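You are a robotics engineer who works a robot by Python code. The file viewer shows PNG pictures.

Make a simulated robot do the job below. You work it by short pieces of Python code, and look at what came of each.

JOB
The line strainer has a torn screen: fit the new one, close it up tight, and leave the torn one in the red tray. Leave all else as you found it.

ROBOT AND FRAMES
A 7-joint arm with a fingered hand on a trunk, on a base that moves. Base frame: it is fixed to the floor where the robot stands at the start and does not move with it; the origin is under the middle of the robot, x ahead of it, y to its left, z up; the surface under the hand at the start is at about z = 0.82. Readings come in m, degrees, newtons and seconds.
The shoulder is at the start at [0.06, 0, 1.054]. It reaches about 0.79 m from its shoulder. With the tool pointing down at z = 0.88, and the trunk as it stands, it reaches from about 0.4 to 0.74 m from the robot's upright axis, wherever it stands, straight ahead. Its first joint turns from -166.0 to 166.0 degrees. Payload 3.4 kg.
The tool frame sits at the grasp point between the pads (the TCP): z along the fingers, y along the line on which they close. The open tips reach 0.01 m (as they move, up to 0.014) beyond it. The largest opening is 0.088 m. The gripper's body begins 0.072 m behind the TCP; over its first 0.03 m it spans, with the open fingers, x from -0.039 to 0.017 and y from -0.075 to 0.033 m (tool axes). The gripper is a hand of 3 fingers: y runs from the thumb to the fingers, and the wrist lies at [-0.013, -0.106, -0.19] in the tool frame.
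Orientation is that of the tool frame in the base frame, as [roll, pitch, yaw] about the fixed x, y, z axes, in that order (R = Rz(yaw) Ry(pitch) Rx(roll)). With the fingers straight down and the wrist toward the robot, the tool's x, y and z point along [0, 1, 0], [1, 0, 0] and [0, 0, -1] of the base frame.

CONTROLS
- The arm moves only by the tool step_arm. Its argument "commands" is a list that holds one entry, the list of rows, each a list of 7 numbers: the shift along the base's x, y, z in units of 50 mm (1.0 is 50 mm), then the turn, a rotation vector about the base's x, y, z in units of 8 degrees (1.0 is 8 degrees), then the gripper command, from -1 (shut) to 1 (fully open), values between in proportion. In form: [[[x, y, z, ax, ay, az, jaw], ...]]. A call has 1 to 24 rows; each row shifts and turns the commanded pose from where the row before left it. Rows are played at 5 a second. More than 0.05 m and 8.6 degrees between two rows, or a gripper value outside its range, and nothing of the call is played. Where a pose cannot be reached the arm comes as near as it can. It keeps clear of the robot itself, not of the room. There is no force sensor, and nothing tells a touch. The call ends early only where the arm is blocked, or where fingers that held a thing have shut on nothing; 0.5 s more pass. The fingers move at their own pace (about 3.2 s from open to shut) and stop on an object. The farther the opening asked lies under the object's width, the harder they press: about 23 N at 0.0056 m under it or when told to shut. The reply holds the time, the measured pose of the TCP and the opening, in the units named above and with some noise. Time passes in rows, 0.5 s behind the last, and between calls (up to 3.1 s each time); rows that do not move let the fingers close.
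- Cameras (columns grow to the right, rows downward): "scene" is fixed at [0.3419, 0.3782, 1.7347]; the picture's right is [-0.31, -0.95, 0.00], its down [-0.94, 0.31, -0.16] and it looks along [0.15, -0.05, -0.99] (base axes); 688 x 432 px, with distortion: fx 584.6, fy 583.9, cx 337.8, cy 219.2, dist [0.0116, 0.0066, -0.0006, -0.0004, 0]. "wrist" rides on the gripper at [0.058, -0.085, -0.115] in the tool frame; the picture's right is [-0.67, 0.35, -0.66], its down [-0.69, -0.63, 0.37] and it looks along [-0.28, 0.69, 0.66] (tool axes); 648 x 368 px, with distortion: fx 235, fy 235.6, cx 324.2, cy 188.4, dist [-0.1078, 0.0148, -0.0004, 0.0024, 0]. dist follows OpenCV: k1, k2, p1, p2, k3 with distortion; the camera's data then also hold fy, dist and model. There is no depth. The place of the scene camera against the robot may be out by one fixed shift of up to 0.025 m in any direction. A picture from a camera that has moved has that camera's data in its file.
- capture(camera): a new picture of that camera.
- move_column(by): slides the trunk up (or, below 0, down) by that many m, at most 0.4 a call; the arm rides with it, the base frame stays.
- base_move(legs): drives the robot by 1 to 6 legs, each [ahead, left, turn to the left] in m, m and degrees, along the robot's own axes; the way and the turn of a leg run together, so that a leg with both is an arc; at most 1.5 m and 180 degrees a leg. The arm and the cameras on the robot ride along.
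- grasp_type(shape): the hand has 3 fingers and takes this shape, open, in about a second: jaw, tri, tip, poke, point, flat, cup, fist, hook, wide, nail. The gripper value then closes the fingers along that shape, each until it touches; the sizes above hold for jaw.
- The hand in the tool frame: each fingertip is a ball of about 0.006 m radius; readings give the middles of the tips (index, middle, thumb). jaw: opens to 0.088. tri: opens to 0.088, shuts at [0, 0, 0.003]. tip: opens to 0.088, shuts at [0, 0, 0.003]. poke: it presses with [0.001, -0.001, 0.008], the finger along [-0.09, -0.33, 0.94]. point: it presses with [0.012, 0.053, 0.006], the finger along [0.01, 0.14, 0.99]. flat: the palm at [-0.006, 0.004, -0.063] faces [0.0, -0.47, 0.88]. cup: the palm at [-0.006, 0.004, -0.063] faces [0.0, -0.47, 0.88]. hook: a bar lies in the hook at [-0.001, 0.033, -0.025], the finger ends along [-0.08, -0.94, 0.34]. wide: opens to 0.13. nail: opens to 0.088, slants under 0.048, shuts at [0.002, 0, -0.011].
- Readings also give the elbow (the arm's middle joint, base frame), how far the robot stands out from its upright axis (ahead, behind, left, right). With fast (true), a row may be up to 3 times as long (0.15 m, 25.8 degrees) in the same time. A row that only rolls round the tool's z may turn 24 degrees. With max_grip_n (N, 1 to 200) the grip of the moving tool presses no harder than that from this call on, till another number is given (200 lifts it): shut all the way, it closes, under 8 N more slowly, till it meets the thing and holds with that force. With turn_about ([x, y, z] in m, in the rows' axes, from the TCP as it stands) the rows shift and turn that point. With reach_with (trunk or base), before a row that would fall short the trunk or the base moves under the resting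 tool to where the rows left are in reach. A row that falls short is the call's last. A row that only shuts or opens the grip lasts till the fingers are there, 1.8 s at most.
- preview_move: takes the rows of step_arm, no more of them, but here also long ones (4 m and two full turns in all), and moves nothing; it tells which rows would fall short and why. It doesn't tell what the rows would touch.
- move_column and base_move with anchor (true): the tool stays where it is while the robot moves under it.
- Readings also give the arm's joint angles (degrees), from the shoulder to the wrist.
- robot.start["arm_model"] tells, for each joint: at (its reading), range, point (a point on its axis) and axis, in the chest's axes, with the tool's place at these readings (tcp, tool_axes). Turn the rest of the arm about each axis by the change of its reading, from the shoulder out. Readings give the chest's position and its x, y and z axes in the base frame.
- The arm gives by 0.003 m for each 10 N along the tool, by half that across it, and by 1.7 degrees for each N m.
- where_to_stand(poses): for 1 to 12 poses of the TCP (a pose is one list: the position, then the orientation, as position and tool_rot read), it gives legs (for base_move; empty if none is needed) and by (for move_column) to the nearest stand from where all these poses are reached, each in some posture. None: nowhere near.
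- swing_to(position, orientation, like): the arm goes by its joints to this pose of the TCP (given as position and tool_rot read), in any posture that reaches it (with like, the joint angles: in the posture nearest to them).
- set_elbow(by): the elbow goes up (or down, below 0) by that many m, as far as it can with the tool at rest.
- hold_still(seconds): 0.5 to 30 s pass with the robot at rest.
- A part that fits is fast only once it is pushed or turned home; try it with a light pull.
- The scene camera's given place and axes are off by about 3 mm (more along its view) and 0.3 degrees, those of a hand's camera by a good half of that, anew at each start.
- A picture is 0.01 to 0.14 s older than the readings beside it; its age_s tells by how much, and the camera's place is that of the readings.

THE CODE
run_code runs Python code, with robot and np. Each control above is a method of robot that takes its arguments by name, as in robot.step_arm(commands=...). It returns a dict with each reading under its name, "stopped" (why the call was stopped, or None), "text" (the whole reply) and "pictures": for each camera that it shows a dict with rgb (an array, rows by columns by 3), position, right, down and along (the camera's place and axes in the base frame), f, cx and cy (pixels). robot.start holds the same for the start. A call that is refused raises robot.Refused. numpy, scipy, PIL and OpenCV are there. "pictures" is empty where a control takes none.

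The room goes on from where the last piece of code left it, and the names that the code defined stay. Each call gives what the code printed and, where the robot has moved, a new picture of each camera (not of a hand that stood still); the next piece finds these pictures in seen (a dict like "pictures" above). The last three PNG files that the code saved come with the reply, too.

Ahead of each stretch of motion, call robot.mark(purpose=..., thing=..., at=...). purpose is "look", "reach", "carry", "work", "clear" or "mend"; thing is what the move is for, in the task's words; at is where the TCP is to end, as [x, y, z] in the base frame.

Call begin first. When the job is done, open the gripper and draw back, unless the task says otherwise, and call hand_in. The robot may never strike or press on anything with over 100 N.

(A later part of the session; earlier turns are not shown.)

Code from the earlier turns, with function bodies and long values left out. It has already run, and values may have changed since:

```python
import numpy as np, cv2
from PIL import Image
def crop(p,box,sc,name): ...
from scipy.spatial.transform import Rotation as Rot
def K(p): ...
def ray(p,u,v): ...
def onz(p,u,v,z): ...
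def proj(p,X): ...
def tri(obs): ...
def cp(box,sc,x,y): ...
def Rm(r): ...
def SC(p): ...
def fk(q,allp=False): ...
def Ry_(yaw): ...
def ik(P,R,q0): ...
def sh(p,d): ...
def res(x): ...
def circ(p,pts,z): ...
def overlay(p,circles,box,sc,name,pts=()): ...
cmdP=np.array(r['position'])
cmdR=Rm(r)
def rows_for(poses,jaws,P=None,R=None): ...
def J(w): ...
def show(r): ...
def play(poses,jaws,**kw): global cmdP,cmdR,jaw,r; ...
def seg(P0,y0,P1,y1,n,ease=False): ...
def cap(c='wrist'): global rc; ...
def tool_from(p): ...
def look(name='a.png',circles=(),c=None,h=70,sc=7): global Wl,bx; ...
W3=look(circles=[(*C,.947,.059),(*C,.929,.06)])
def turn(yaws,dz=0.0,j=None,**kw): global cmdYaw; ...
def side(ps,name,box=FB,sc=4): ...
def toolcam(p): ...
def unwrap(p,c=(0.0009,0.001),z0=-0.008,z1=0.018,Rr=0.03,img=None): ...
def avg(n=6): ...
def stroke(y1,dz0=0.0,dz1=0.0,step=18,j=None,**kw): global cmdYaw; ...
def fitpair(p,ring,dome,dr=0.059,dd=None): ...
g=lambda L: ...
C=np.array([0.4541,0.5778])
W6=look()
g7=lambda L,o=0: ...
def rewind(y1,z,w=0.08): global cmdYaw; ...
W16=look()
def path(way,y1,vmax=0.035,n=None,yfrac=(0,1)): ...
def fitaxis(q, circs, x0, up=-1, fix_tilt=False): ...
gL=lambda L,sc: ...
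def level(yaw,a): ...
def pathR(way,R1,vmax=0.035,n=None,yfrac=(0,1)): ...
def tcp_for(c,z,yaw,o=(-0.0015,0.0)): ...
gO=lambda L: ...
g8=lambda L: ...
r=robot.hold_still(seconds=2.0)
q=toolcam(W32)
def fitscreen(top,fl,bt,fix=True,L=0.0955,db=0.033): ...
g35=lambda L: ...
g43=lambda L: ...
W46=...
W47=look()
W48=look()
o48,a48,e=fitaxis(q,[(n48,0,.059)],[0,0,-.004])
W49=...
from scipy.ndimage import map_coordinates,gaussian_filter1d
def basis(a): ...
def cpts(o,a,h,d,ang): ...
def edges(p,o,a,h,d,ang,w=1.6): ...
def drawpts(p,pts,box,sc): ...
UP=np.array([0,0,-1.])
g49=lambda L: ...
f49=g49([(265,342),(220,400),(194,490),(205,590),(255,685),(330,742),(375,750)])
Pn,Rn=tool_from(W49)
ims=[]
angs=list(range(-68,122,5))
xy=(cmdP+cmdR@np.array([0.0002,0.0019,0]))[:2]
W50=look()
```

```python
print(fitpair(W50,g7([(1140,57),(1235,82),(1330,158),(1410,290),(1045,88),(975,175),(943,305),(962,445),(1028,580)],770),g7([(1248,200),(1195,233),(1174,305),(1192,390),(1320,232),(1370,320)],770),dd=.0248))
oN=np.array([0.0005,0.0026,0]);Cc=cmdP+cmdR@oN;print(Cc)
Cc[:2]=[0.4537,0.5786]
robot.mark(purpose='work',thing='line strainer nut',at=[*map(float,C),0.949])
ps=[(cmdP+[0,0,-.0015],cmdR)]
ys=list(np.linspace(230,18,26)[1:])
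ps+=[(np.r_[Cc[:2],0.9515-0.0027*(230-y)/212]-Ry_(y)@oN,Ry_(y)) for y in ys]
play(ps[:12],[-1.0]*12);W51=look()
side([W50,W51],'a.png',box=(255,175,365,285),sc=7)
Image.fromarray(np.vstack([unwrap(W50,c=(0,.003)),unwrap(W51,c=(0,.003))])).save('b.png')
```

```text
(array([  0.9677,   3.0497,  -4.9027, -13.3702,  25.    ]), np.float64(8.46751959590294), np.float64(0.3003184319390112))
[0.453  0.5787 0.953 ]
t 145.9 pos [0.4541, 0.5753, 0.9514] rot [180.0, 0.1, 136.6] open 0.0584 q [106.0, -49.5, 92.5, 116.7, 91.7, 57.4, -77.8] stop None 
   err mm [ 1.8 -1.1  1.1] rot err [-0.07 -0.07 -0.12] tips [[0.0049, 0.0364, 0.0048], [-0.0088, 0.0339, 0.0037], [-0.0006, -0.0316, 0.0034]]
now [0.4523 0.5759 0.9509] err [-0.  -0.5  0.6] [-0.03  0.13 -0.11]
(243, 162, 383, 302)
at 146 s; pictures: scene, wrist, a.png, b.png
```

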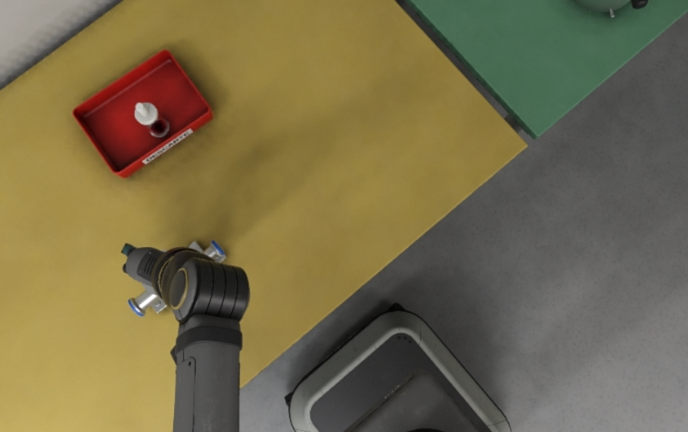

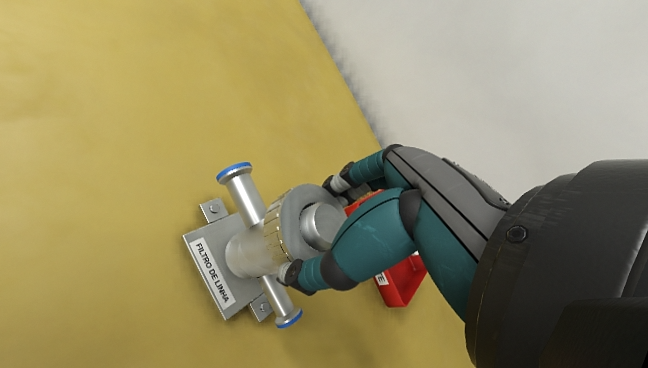

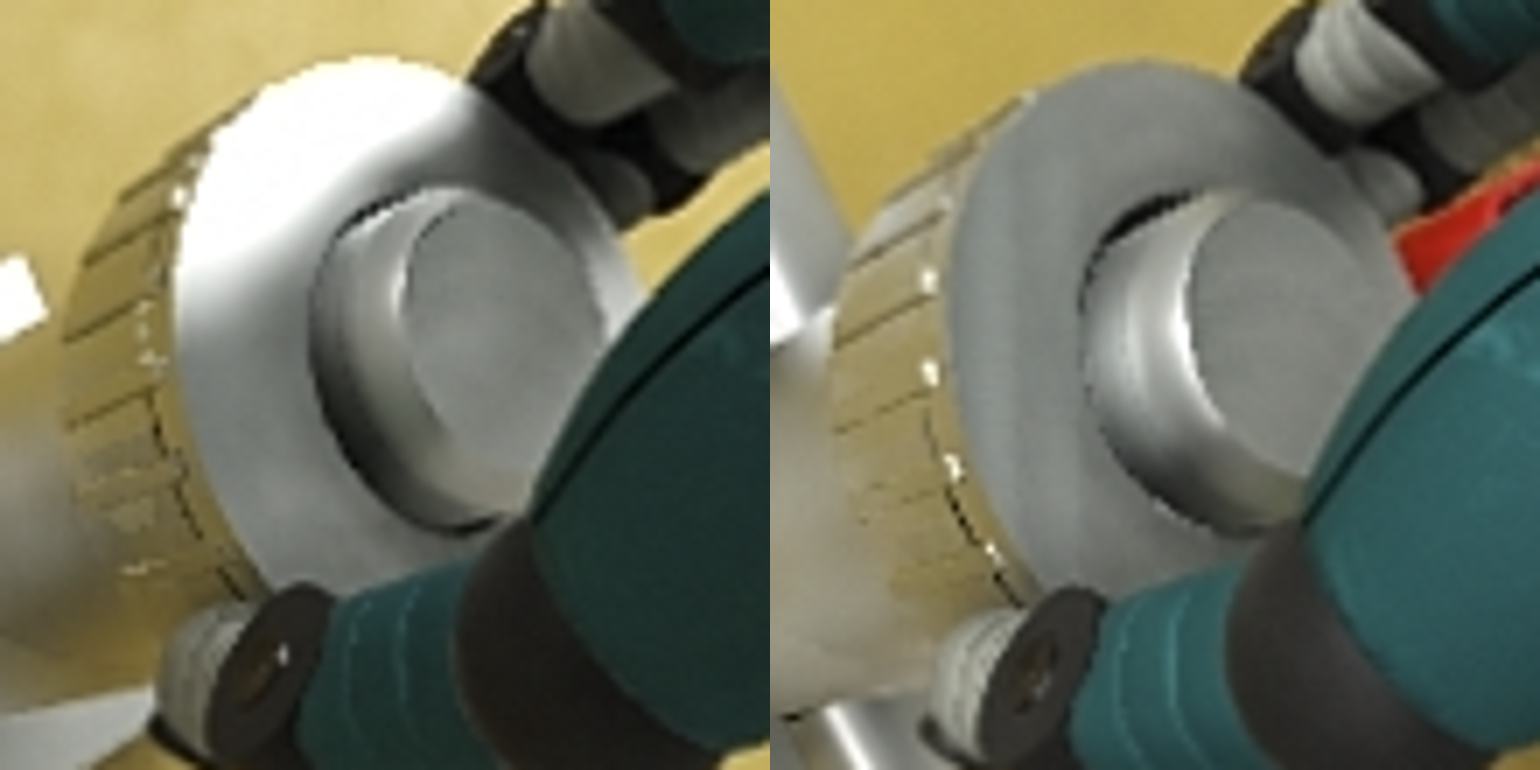

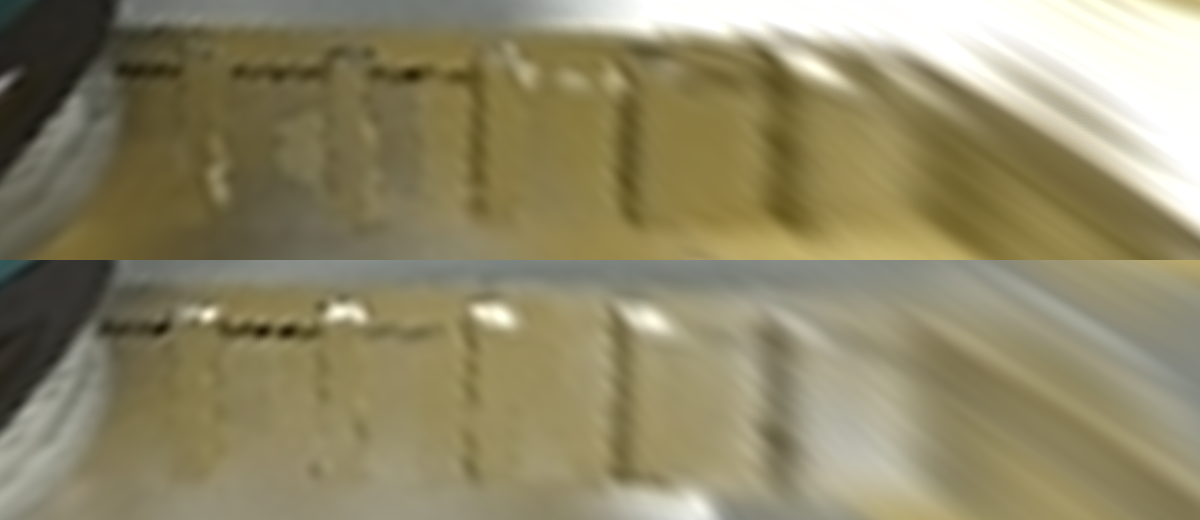

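```python
print(r['elbow'],r['stands out'])
t=robot.preview_move(commands=[rows_for(ps[12:],[-1]*len(ps[12:]))])['text'];print(t)
if t.startswith('every row'):
    play(ps[12:],[-1.0]*len(ps[12:]));cmdYaw=18;print(r['elbow'],r['stands out'])
    W52=look()
    side([W51,W52],'a.png',box=(255,175,365,285),sc=7)
    Image.fromarray(np.vstack([unwrap(W51,c=(0,.003)),unwrap(W52,c=(0,.003))])).save('b.png')
```

```text
[0.0925, 0.5335, 1.2195] [0.558, 0.277, 0.271, 0.263]
every row is in reach
fingertips at the last pose, as now bent (base frame): [[0.469, 0.547, 0.944], [0.455, 0.544, 0.945], [0.443, 0.609, 0.946]]
t 149.3 pos [0.4528, 0.5809, 0.9497] rot [179.8, -0.1, 18.0] open 0.0583 q [111.6, -70.1, 96.1, 79.3, 32.2, 84.9, 86.5] stop None 
   err mm [ 0.4 -0.   0.9] rot err [-0.16 -0.16 -0.  ] tips [[0.0049, 0.0364, 0.0048], [-0.0082, 0.0335, 0.0033], [-0.0006, -0.0316, 0.0034]]
[0.1123, 0.5818, 1.1383] [0.584, 0.277, 0.288, 0.263]
now [0.4518 0.5799 0.9502] err [-0.6 -1.   1.4] [-0.17 -0.06 -0.01]
(243, 162, 383, 302)
at 149 s; pictures: scene, wrist, a.png, b.png
```

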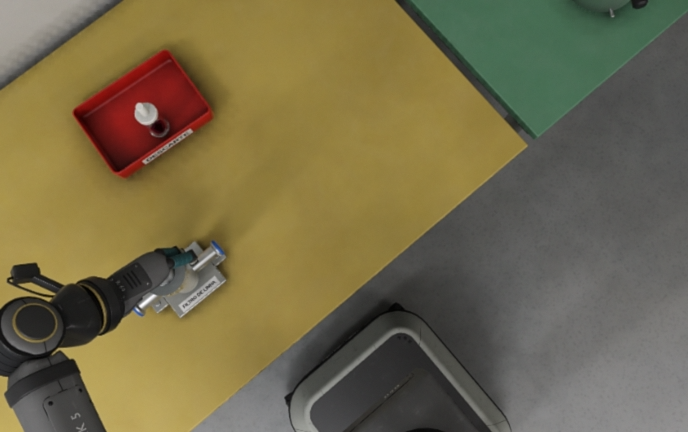

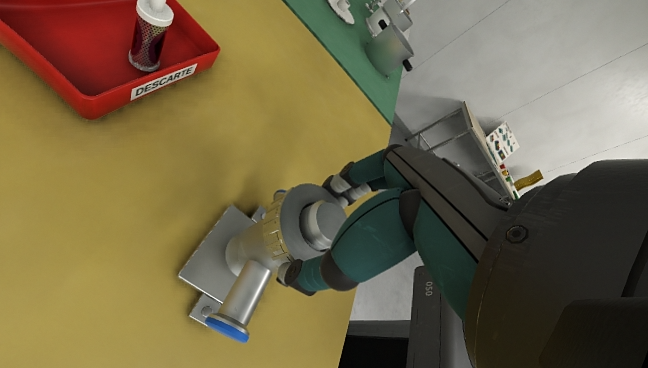

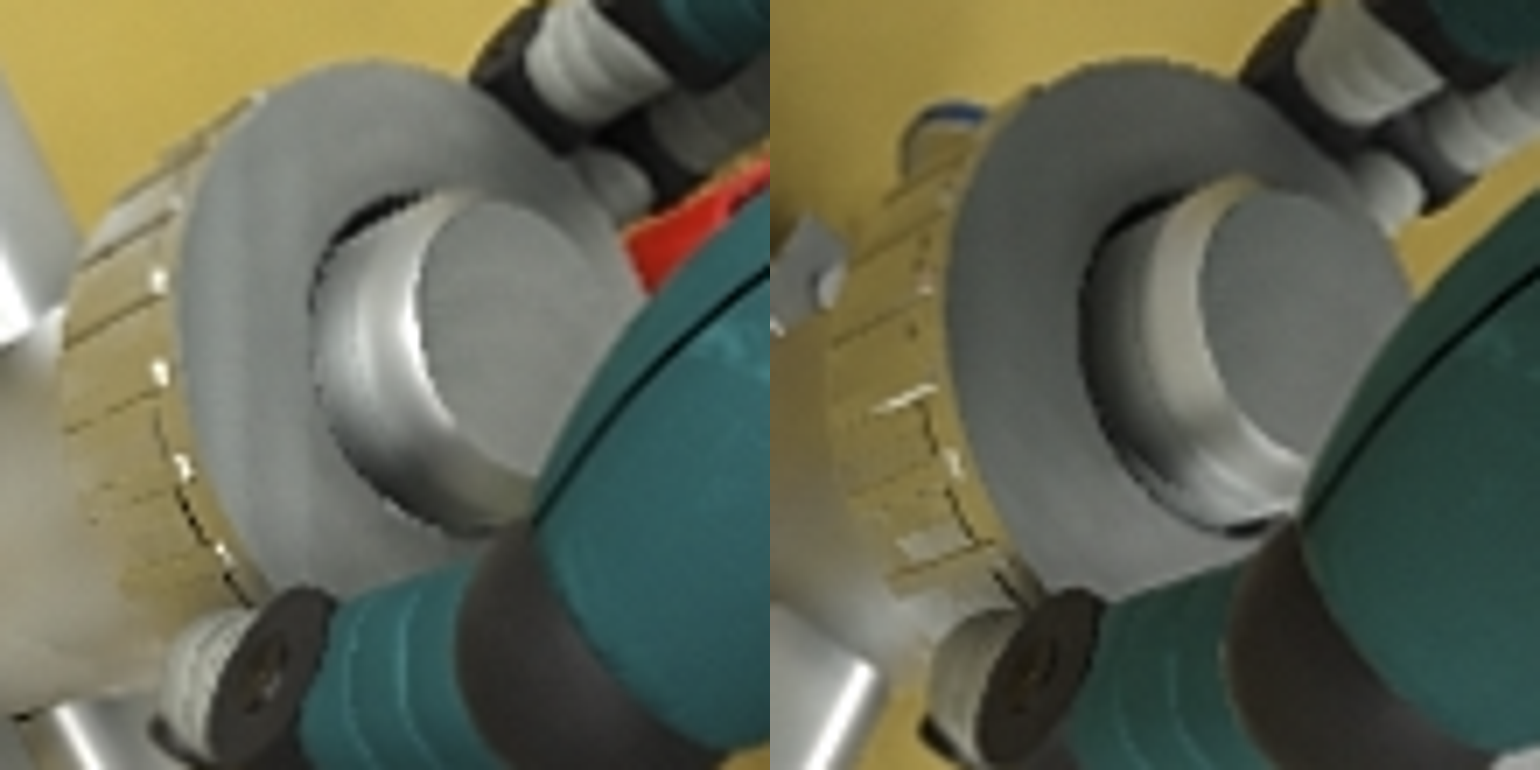

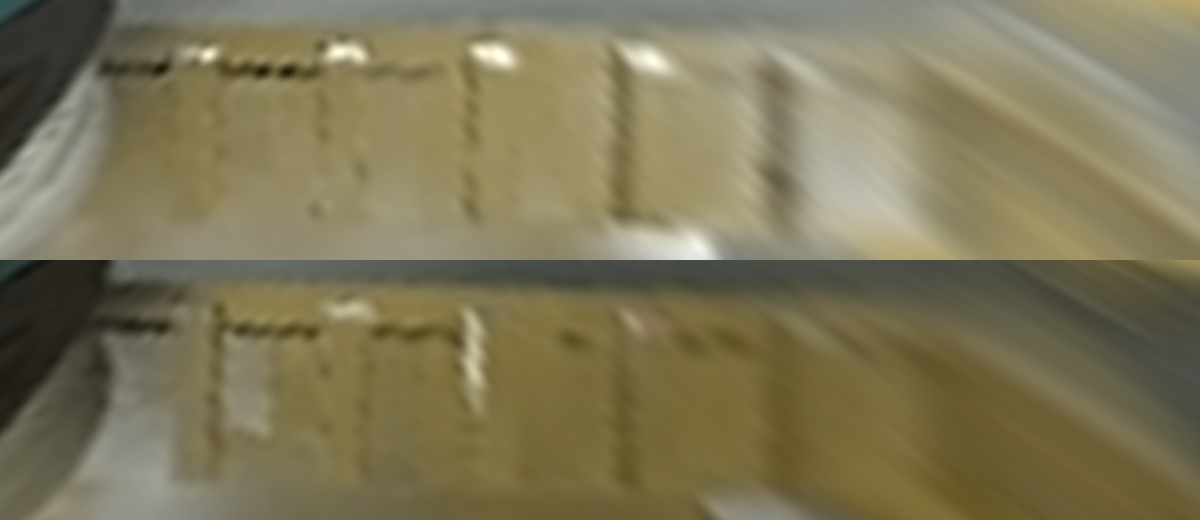

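```python
print(fitpair(W52,g7([(1140,59),(1235,82),(1330,155),(1410,290),(1047,90),(977,175),(945,305),(964,445),(1030,580)],770),g7([(1277,190),(1220,224),(1198,300),(1217,385),(1275,452),(1350,225),(1400,305)],770),dd=.0248))
C=np.array([0.4538,0.5784])
def rewind2(y1,z,w=0.08,**kw):
    global cmdYaw
    y0=cmdYaw;sg=np.sign(y1-y0);P=np.r_[C,z]
    n=int(np.ceil((abs(y1-y0)-16)/21))
    ps=[(cmdP.copy(),cmdR)]+[(P,Ry_(y)) for y in np.linspace(y0+8*sg,y1-8*sg,n+1)]+[(P,Ry_(y1))]*2
    js=[J(w)]*(len(ps)-1)+[-1.0]
    t=robot.preview_move(commands=[rows_for(ps,js)])['text'];assert t.startswith('every row'),t
    cmdYaw=y1;return play(ps,js,**kw)
robot.mark(purpose='work',thing='line strainer nut',at=[*map(float,C),0.9466])
rewind2(230,0.9492,max_grip_n=200);print(r['elbow'])
W53=look()
stroke(18,-0.0013,-0.0013);print(r['elbow'])
W54=look()
side([W53,W54],'a.png',box=(255,175,365,285),sc=7)
Image.fromarray(np.vstack([unwrap(W53),unwrap(W54)])).save('b.png')
```

```text
(array([  0.895 ,   2.6864,  -5.3603, -17.0932,  25.    ]), np.float64(11.732986521993247), np.float64(0.2677579812196078))
t 155.8 pos [0.4551, 0.5775, 0.949] rot [180.0, -0.2, -130.4] open 0.0469 q [150.6, -53.4, 127.9, 69.6, 65.0, 103.5, -138.7] stop None 
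   err mm [ 1.3 -0.9 -0.2] rot err [-0.15  0.13 -0.4 ] tips [[0.0063, 0.0334, 0.0041], [-0.0101, 0.0333, 0.0032], [0.0005, -0.0314, 0.0018]]
[0.2399, 0.4881, 1.1935]
now [0.4543 0.5762 0.9481] err [ 0.5 -2.2 -1.1] [-0.32  0.23 -0.46]
(243, 162, 383, 302)
t 159.2 pos [0.4544, 0.5784, 0.9454] rot [179.8, -0.2, 17.8] open 0.0469 q [111.6, -70.3, 96.5, 80.0, 32.4, 84.0, 86.7] stop None 
   err mm [ 0.6  0.  -1.2] rot err [-0.13 -0.25 -0.2 ] tips [[0.005, 0.0332, 0.004], [-0.009, 0.0319, 0.0025], [-0.0005, -0.0317, 0.0015]]
[0.1107, 0.5802, 1.1414]
now [0.4547 0.5787 0.9461] err [ 0.9  0.3 -0.5] [-0.11 -0.27 -0.2 ]
(243, 162, 383, 302)
at 159 s; pictures: scene, wrist, a.png, b.png
```

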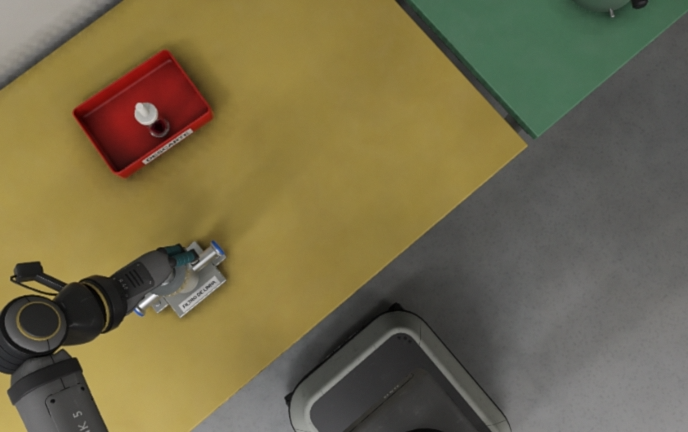

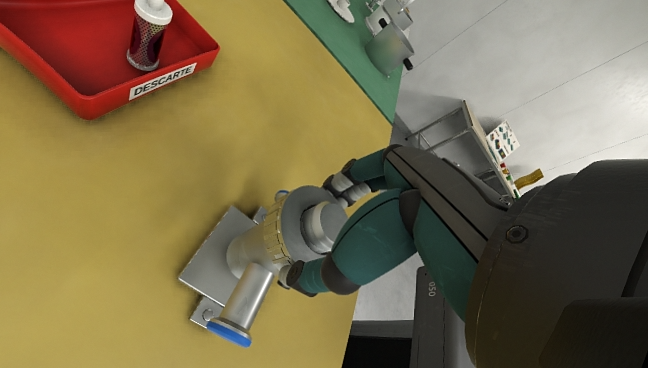

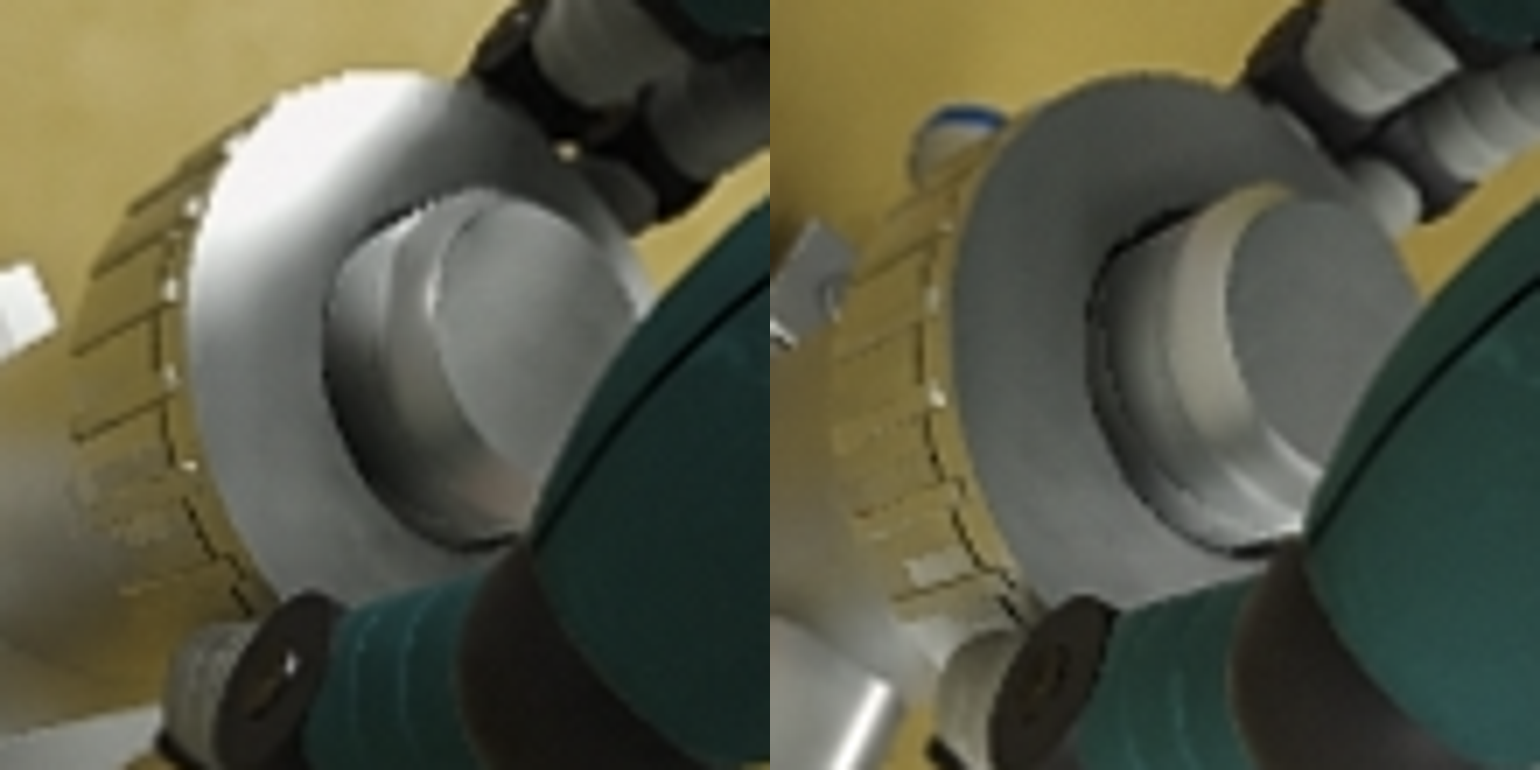

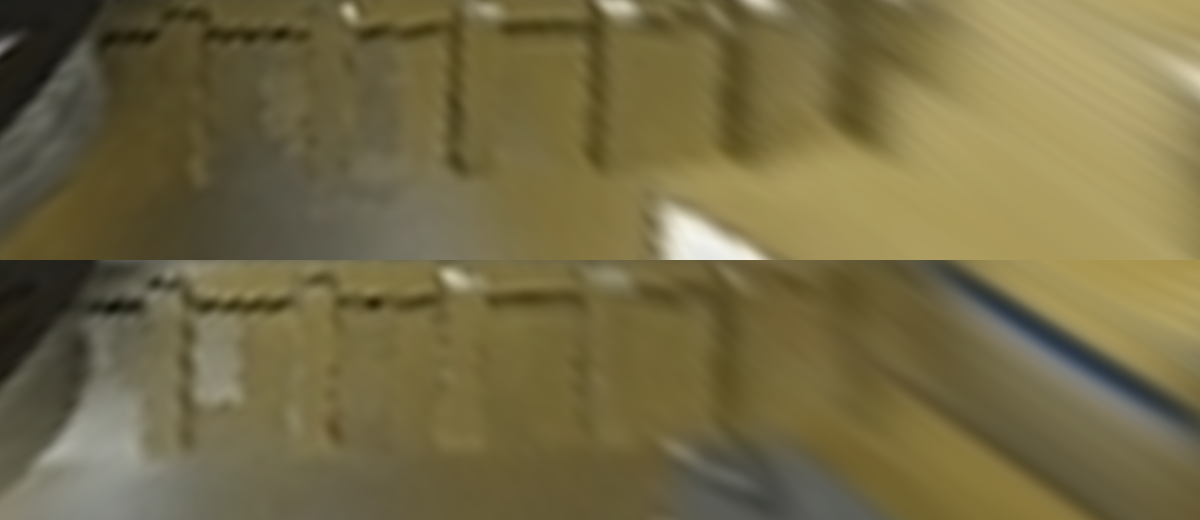

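```python
print(fitpair(W54,g7([(1148,70),(1243,92),(1335,162),(1418,298),(1053,102),(983,187),(952,315),(971,455),(1037,590)],770),g7([(1305,200),(1249,233),(1227,310),(1246,395),(1305,463),(1375,235),(1420,300)],770),dd=.0248))
robot.mark(purpose='work',thing='line strainer nut',at=[*map(float,C),0.9446])
rewind2(230,0.9472)
W55=look()
stroke(18,-0.0013,-0.0013)
W56=look()
side([W55,W56],'a.png',box=(255,175,365,285),sc=7)
Image.fromarray(np.vstack([unwrap(W55),unwrap(W56)])).save('b.png')
```

```text
(array([ -0.2402,   1.6373,  -6.152 , -19.829 ,  25.    ]), np.float64(13.677057721714268), np.float64(0.27662015661413347))
t 165.1 pos [0.455, 0.5749, 0.9474] rot [-179.7, -0.1, -130.1] open 0.0545 q [150.3, -53.3, 127.8, 70.0, 64.8, 103.2, -139.2] stop None 
   err mm [ 1.2 -3.5  0.2] rot err [-0.27 -0.17 -0.1 ] tips [[0.0048, 0.0343, 0.0056], [-0.0104, 0.0335, 0.0023], [0.0013, -0.032, 0.003]]
now [0.4536 0.5767 0.9473] err [-0.2 -1.7  0.1] [-0.31 -0.15 -0.11]
(243, 162, 383, 302)
t 168.4 pos [0.4546, 0.5796, 0.9446] rot [179.9, -0.4, 17.7] open 0.0528 q [111.6, -70.7, 96.2, 80.1, 33.0, 83.8, 86.7] stop None 
   err mm [ 0.8  1.2 -0. ] rot err [ 0.03 -0.41 -0.3 ] tips [[0.0048, 0.0343, 0.0056], [-0.0098, 0.0327, 0.0028], [-0.0004, -0.0311, 0.0031]]
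now [0.4552 0.5807 0.9443] err [ 1.4  2.3 -0.3] [ 0.11 -0.47 -0.16]
(243, 162, 383, 302)
at 168 s; pictures: scene, wrist, a.png, b.png
```

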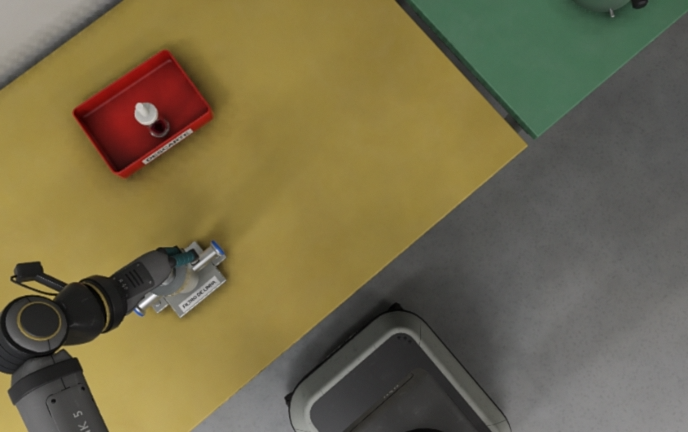

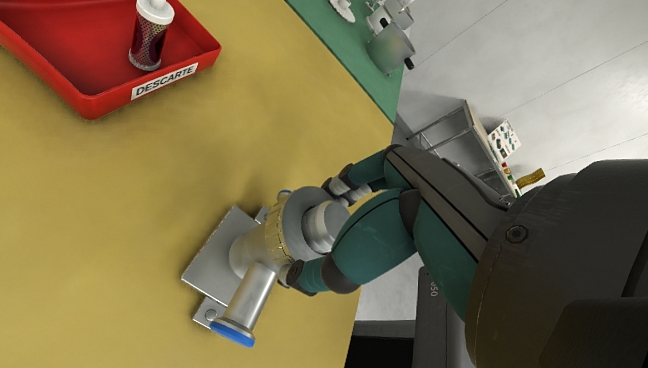

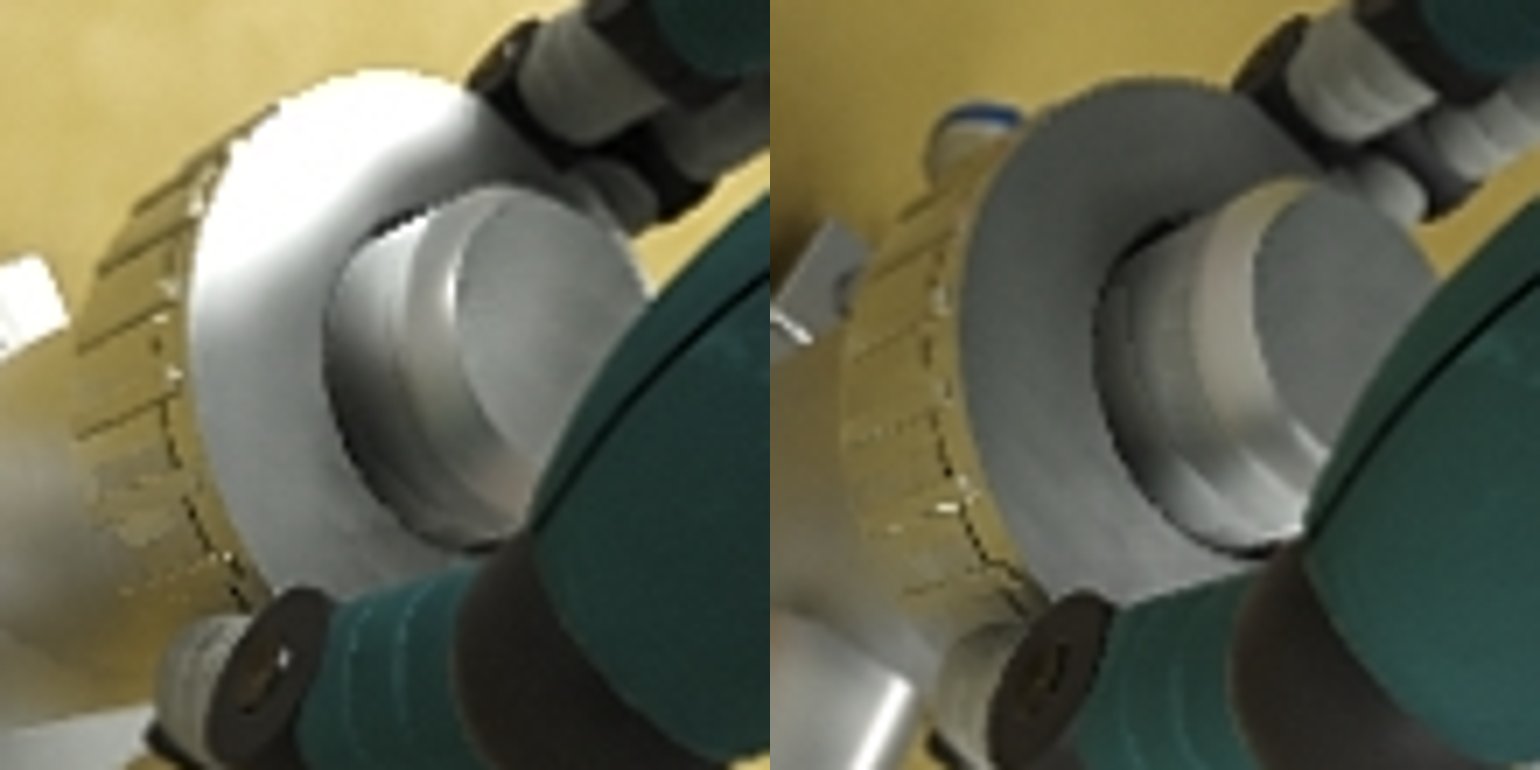

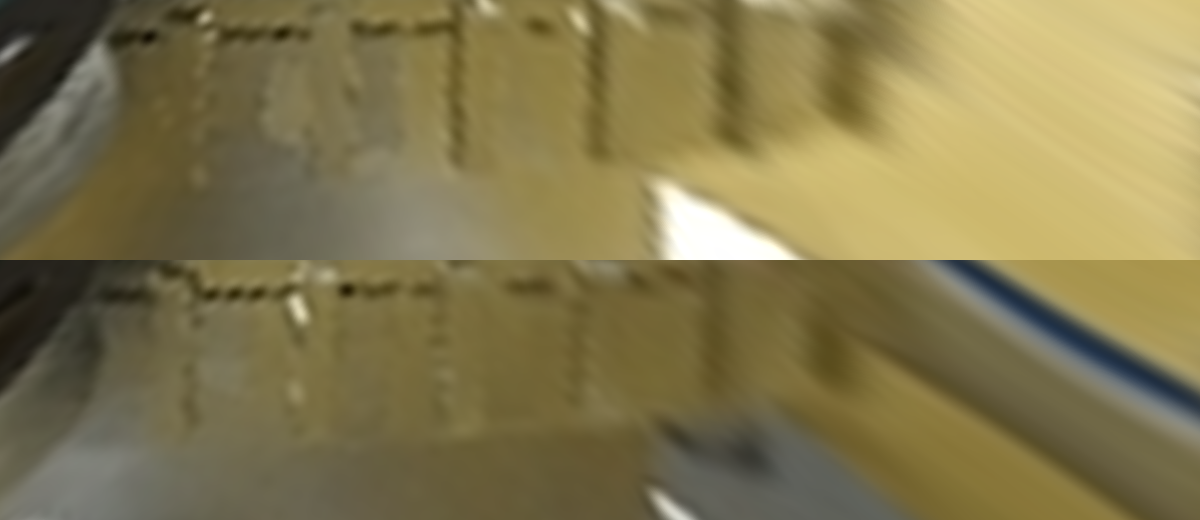

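```python
print(fitpair(W56,g7([(1155,77),(1250,99),(1325,155),(1060,108),(990,192),(958,320),(977,460),(1040,592)],770),g7([(1325,187),(1275,222),(1253,297),(1271,385),(1325,448),(1400,220),(1438,272)],770),dd=.0248))
ps=[(np.r_[C,0.9448],Ry_(y)) for y in list(range(38,259,20))]+[(np.r_[C,0.943],Ry_(y)) for y in range(238,-23,-20)]
print(len(ps));print(robot.preview_move(commands=[rows_for(ps[1::2],[-1]*len(ps[1::2]))])['text'])
side([W3,W6,W56],'a.png',box=(255,175,365,285),sc=6)
```

```text
(array([ -0.8281,   1.8307,  -6.0273, -22.7411,  25.    ]), np.float64(16.71372520747706), np.float64(0.21055563012554085))
26
every row is in reach
fingertips at the last pose, as now bent (base frame): [[0.446, 0.544, 0.937], [0.433, 0.55, 0.94], [0.466, 0.607, 0.94]]
at 168 s; pictures: scene, wrist, a.png
```

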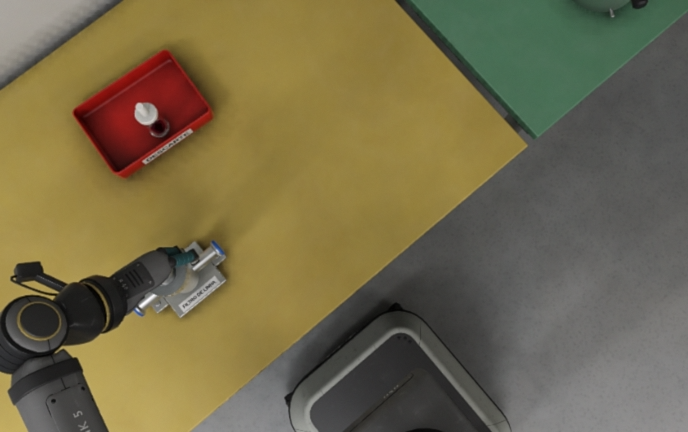

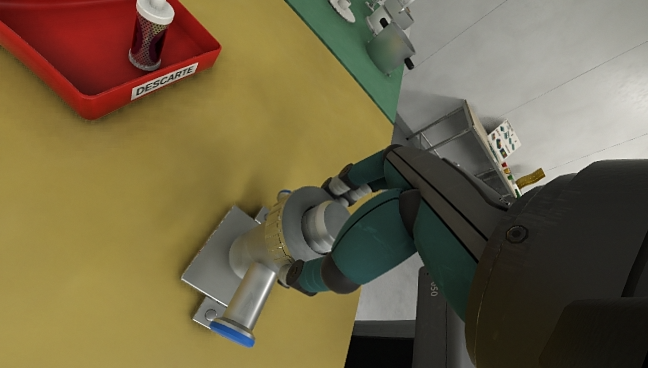

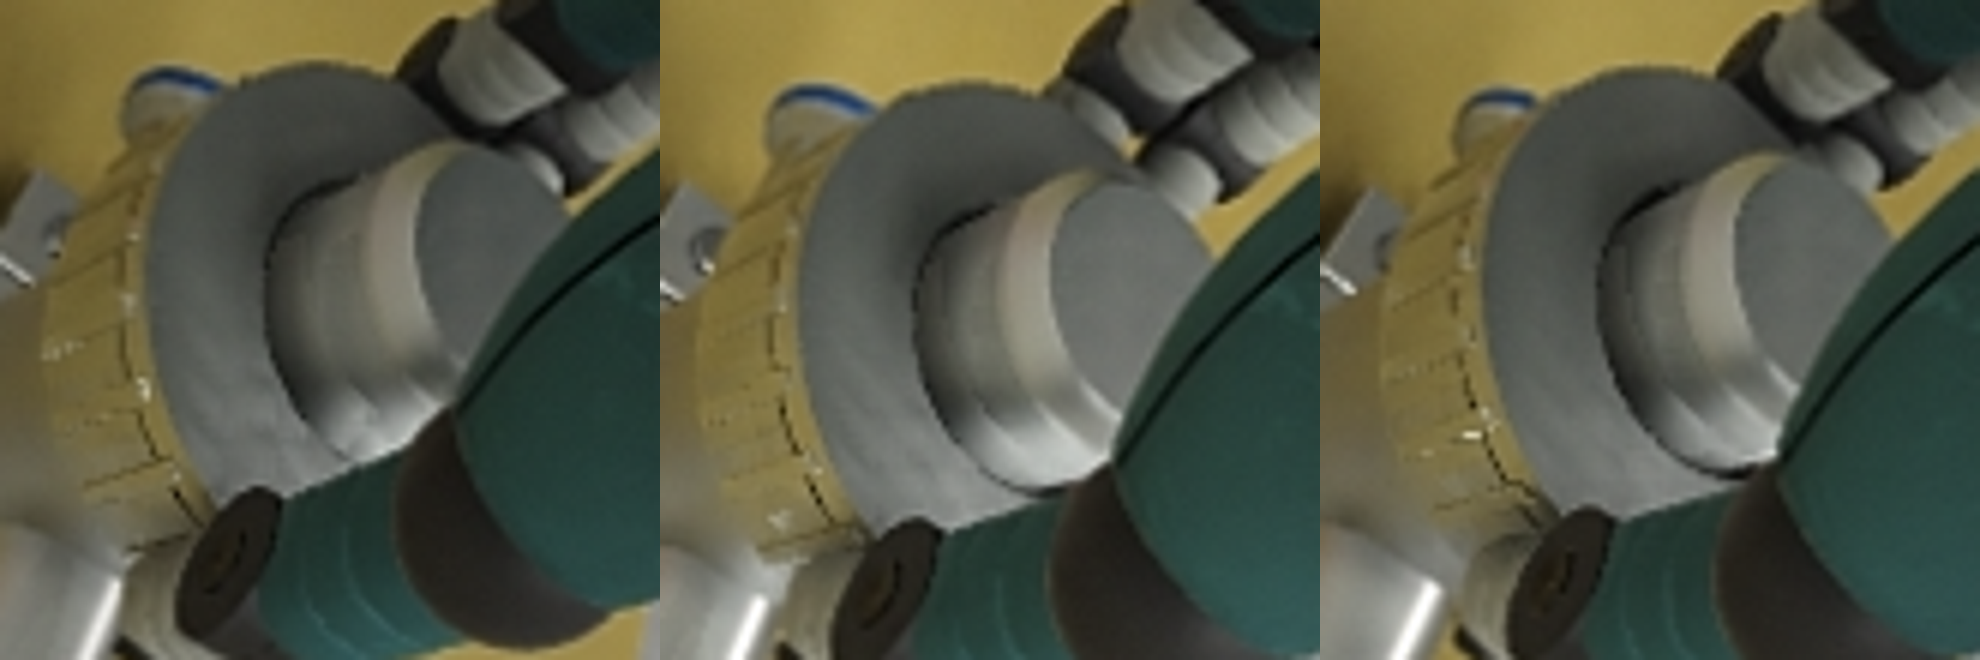

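```python
robot.mark(purpose='work',thing='line strainer nut',at=[*map(float,C),0.9422])
rewind2(255,0.9448)
W57=look()
stroke(55,-0.0013,-0.0011)
W58=look()
side([W57,W58],'a.png',box=(255,175,365,285),sc=7)
Image.fromarray(np.vstack([unwrap(W57),unwrap(W58)])).save('b.png')
```

```text
t 174.1 pos [0.4547, 0.5768, 0.9459] rot [-180.0, 0.0, -105.2] open 0.0517 q [153.1, -61.4, 127.6, 54.4, 59.8, 114.9, -154.8] stop None 
   err mm [ 0.9 -1.6  1.1] rot err [-0.  -0.  -0.2] tips [[0.0054, 0.0326, 0.0032], [-0.0092, 0.0331, 0.0029], [-0.0004, -0.0311, 0.0031]]
now [0.4539 0.577  0.9449] err [ 0.1 -1.4  0.1] [-0.14 -0.03 -0.34]
(243, 162, 383, 302)
t 177.3 pos [0.454, 0.5774, 0.9431] rot [179.8, 0.0, 55.1] open 0.0478 q [97.7, -71.3, 89.1, 101.5, 46.1, 58.8, 45.4] stop None 
   err mm [ 0.2 -1.   0.7] rot err [-0.11 -0.16  0.1 ] tips [[0.0049, 0.0319, 0.0034], [-0.0092, 0.0331, 0.0029], [-0.0004, -0.0311, 0.0031]]
now [0.4539 0.5779 0.9434] err [ 0.1 -0.5  1. ] [-0.09 -0.25 -0.05]
(243, 162, 383, 302)
at 177 s; pictures: scene, wrist, a.png, b.png
```

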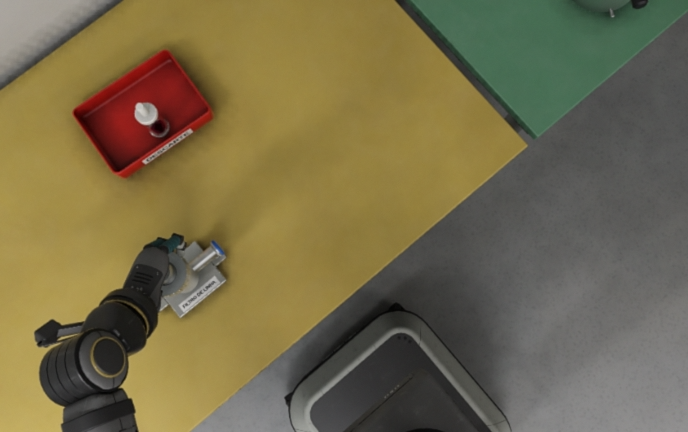

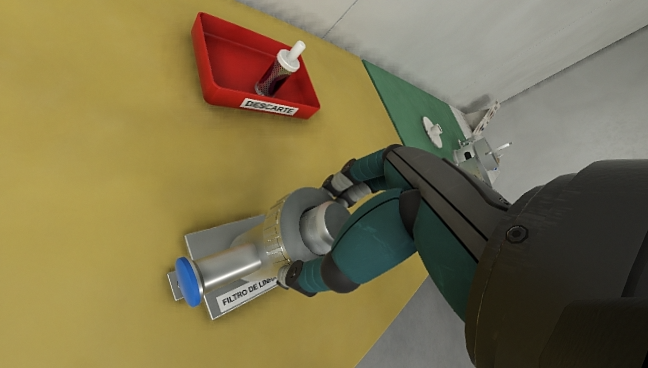

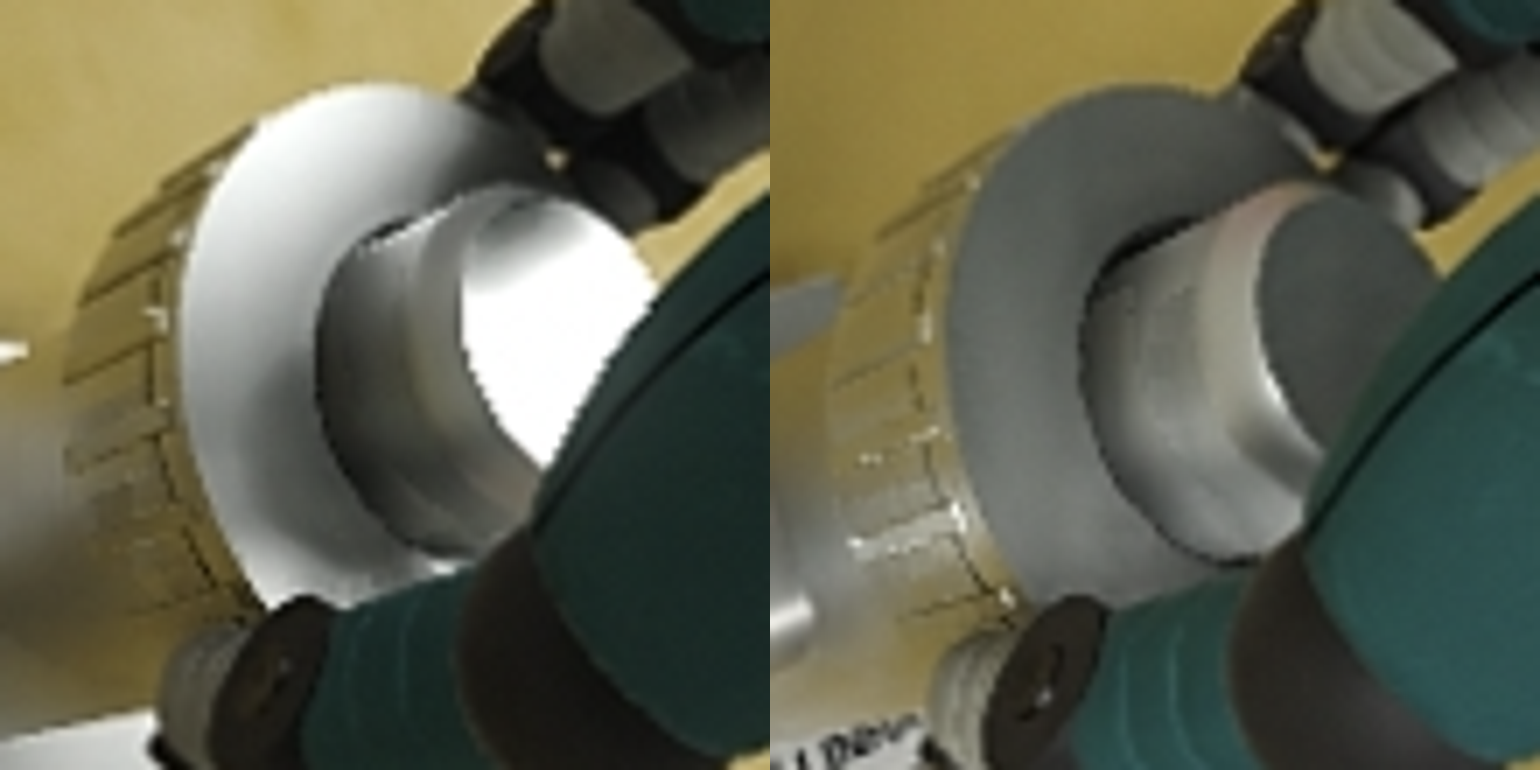

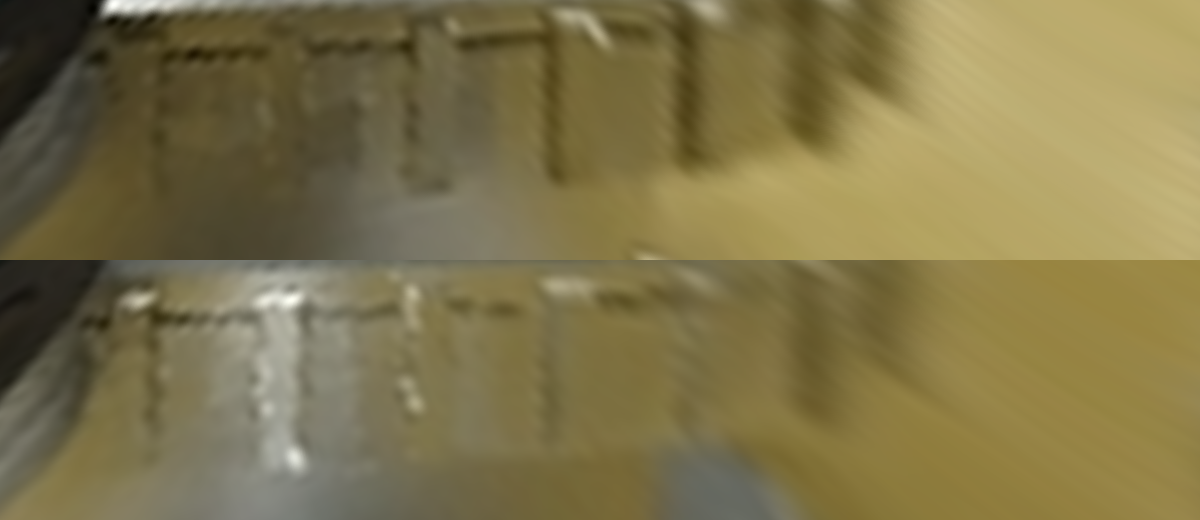

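```python
print(fitpair(W58,g7([(1145,84),(1240,104),(1320,160),(1050,115),(980,198),(948,325),(967,465),(1030,598)],770),g7([(1330,197),(1278,230),(1256,305),(1275,392),(1322,450),(1400,226),(1438,275)],770),dd=.0248))
Ws=[W58]
for k in range(3):
    turn([cmdYaw-6.67,cmdYaw-13.33,cmdYaw-20],dz=-0.0002)
    Ws.append(look())
    lag=Rot.from_matrix(tool_from(Ws[-1])[1]@cmdR.T).as_rotvec(degrees=True)[2]
    if lag>0.6: break
print(cmdYaw)
side([Ws[0],Ws[-1]],'a.png',box=(255,175,365,285),sc=7)
Image.fromarray(np.vstack([unwrap(w) for w in Ws])).save('b.png')
```

```text
(array([ -0.701 ,   0.4799,  -6.1884, -23.7804,  25.    ]), np.float64(17.59208268580673), np.float64(0.1683835511812333))
t 178.5 pos [0.4541, 0.5771, 0.9429] rot [179.9, 0.1, 35.0] open 0.0478 q [104.5, -68.8, 94.7, 90.4, 33.9, 70.6, 71.1] stop None 
   err mm [ 0.3 -1.3  0.7] rot err [-0.14  0.02  0.  ] tips [[0.0049, 0.0319, 0.0034], [-0.0092, 0.0316, 0.0033], [-0.0004, -0.0311, 0.0031]]
now [0.453  0.579  0.9423] err [-0.8  0.6  0.1] [-0.05 -0.12 -0.09]
(243, 162, 383, 302)
t 179.8 pos [0.4558, 0.5773, 0.9428] rot [179.9, 0.1, 15.0] open 0.0484 q [113.1, -70.7, 97.3, 78.3, 32.5, 85.8, 89.3] stop None 
   err mm [ 2.  -1.1  0.8] rot err [-0.12  0.07  0.  ] tips [[0.0049, 0.0319, 0.0034], [-0.009, 0.0313, 0.0033], [0.0001, -0.0329, 0.0027]]
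now [0.4544 0.5783 0.9414] err [ 0.6 -0.1 -0.6] [-0.11 -0.13  0.05]
(243, 162, 383, 302)
t 181.1 pos [0.4557, 0.5771, 0.9425] rot [-179.8, -0.1, -5.1] open 0.0481 q [123.7, -68.5, 105.1, 65.7, 29.8, 99.1, 109.7] stop None 
   err mm [ 1.9 -1.3  0.7] rot err [ 0.19 -0.12 -0.1 ] tips [[0.0043, 0.0322, 0.0029], [-0.009, 0.0313, 0.0033], [0.0012, -0.0327, 0.0032]]
now [0.4556 0.5786 0.9418] err [1.8 0.2 0. ] [ 0.19 -0.11 -0.19]
(243, 162, 383, 302)
-5
at 181 s; pictures: scene, wrist, a.png, b.png
```

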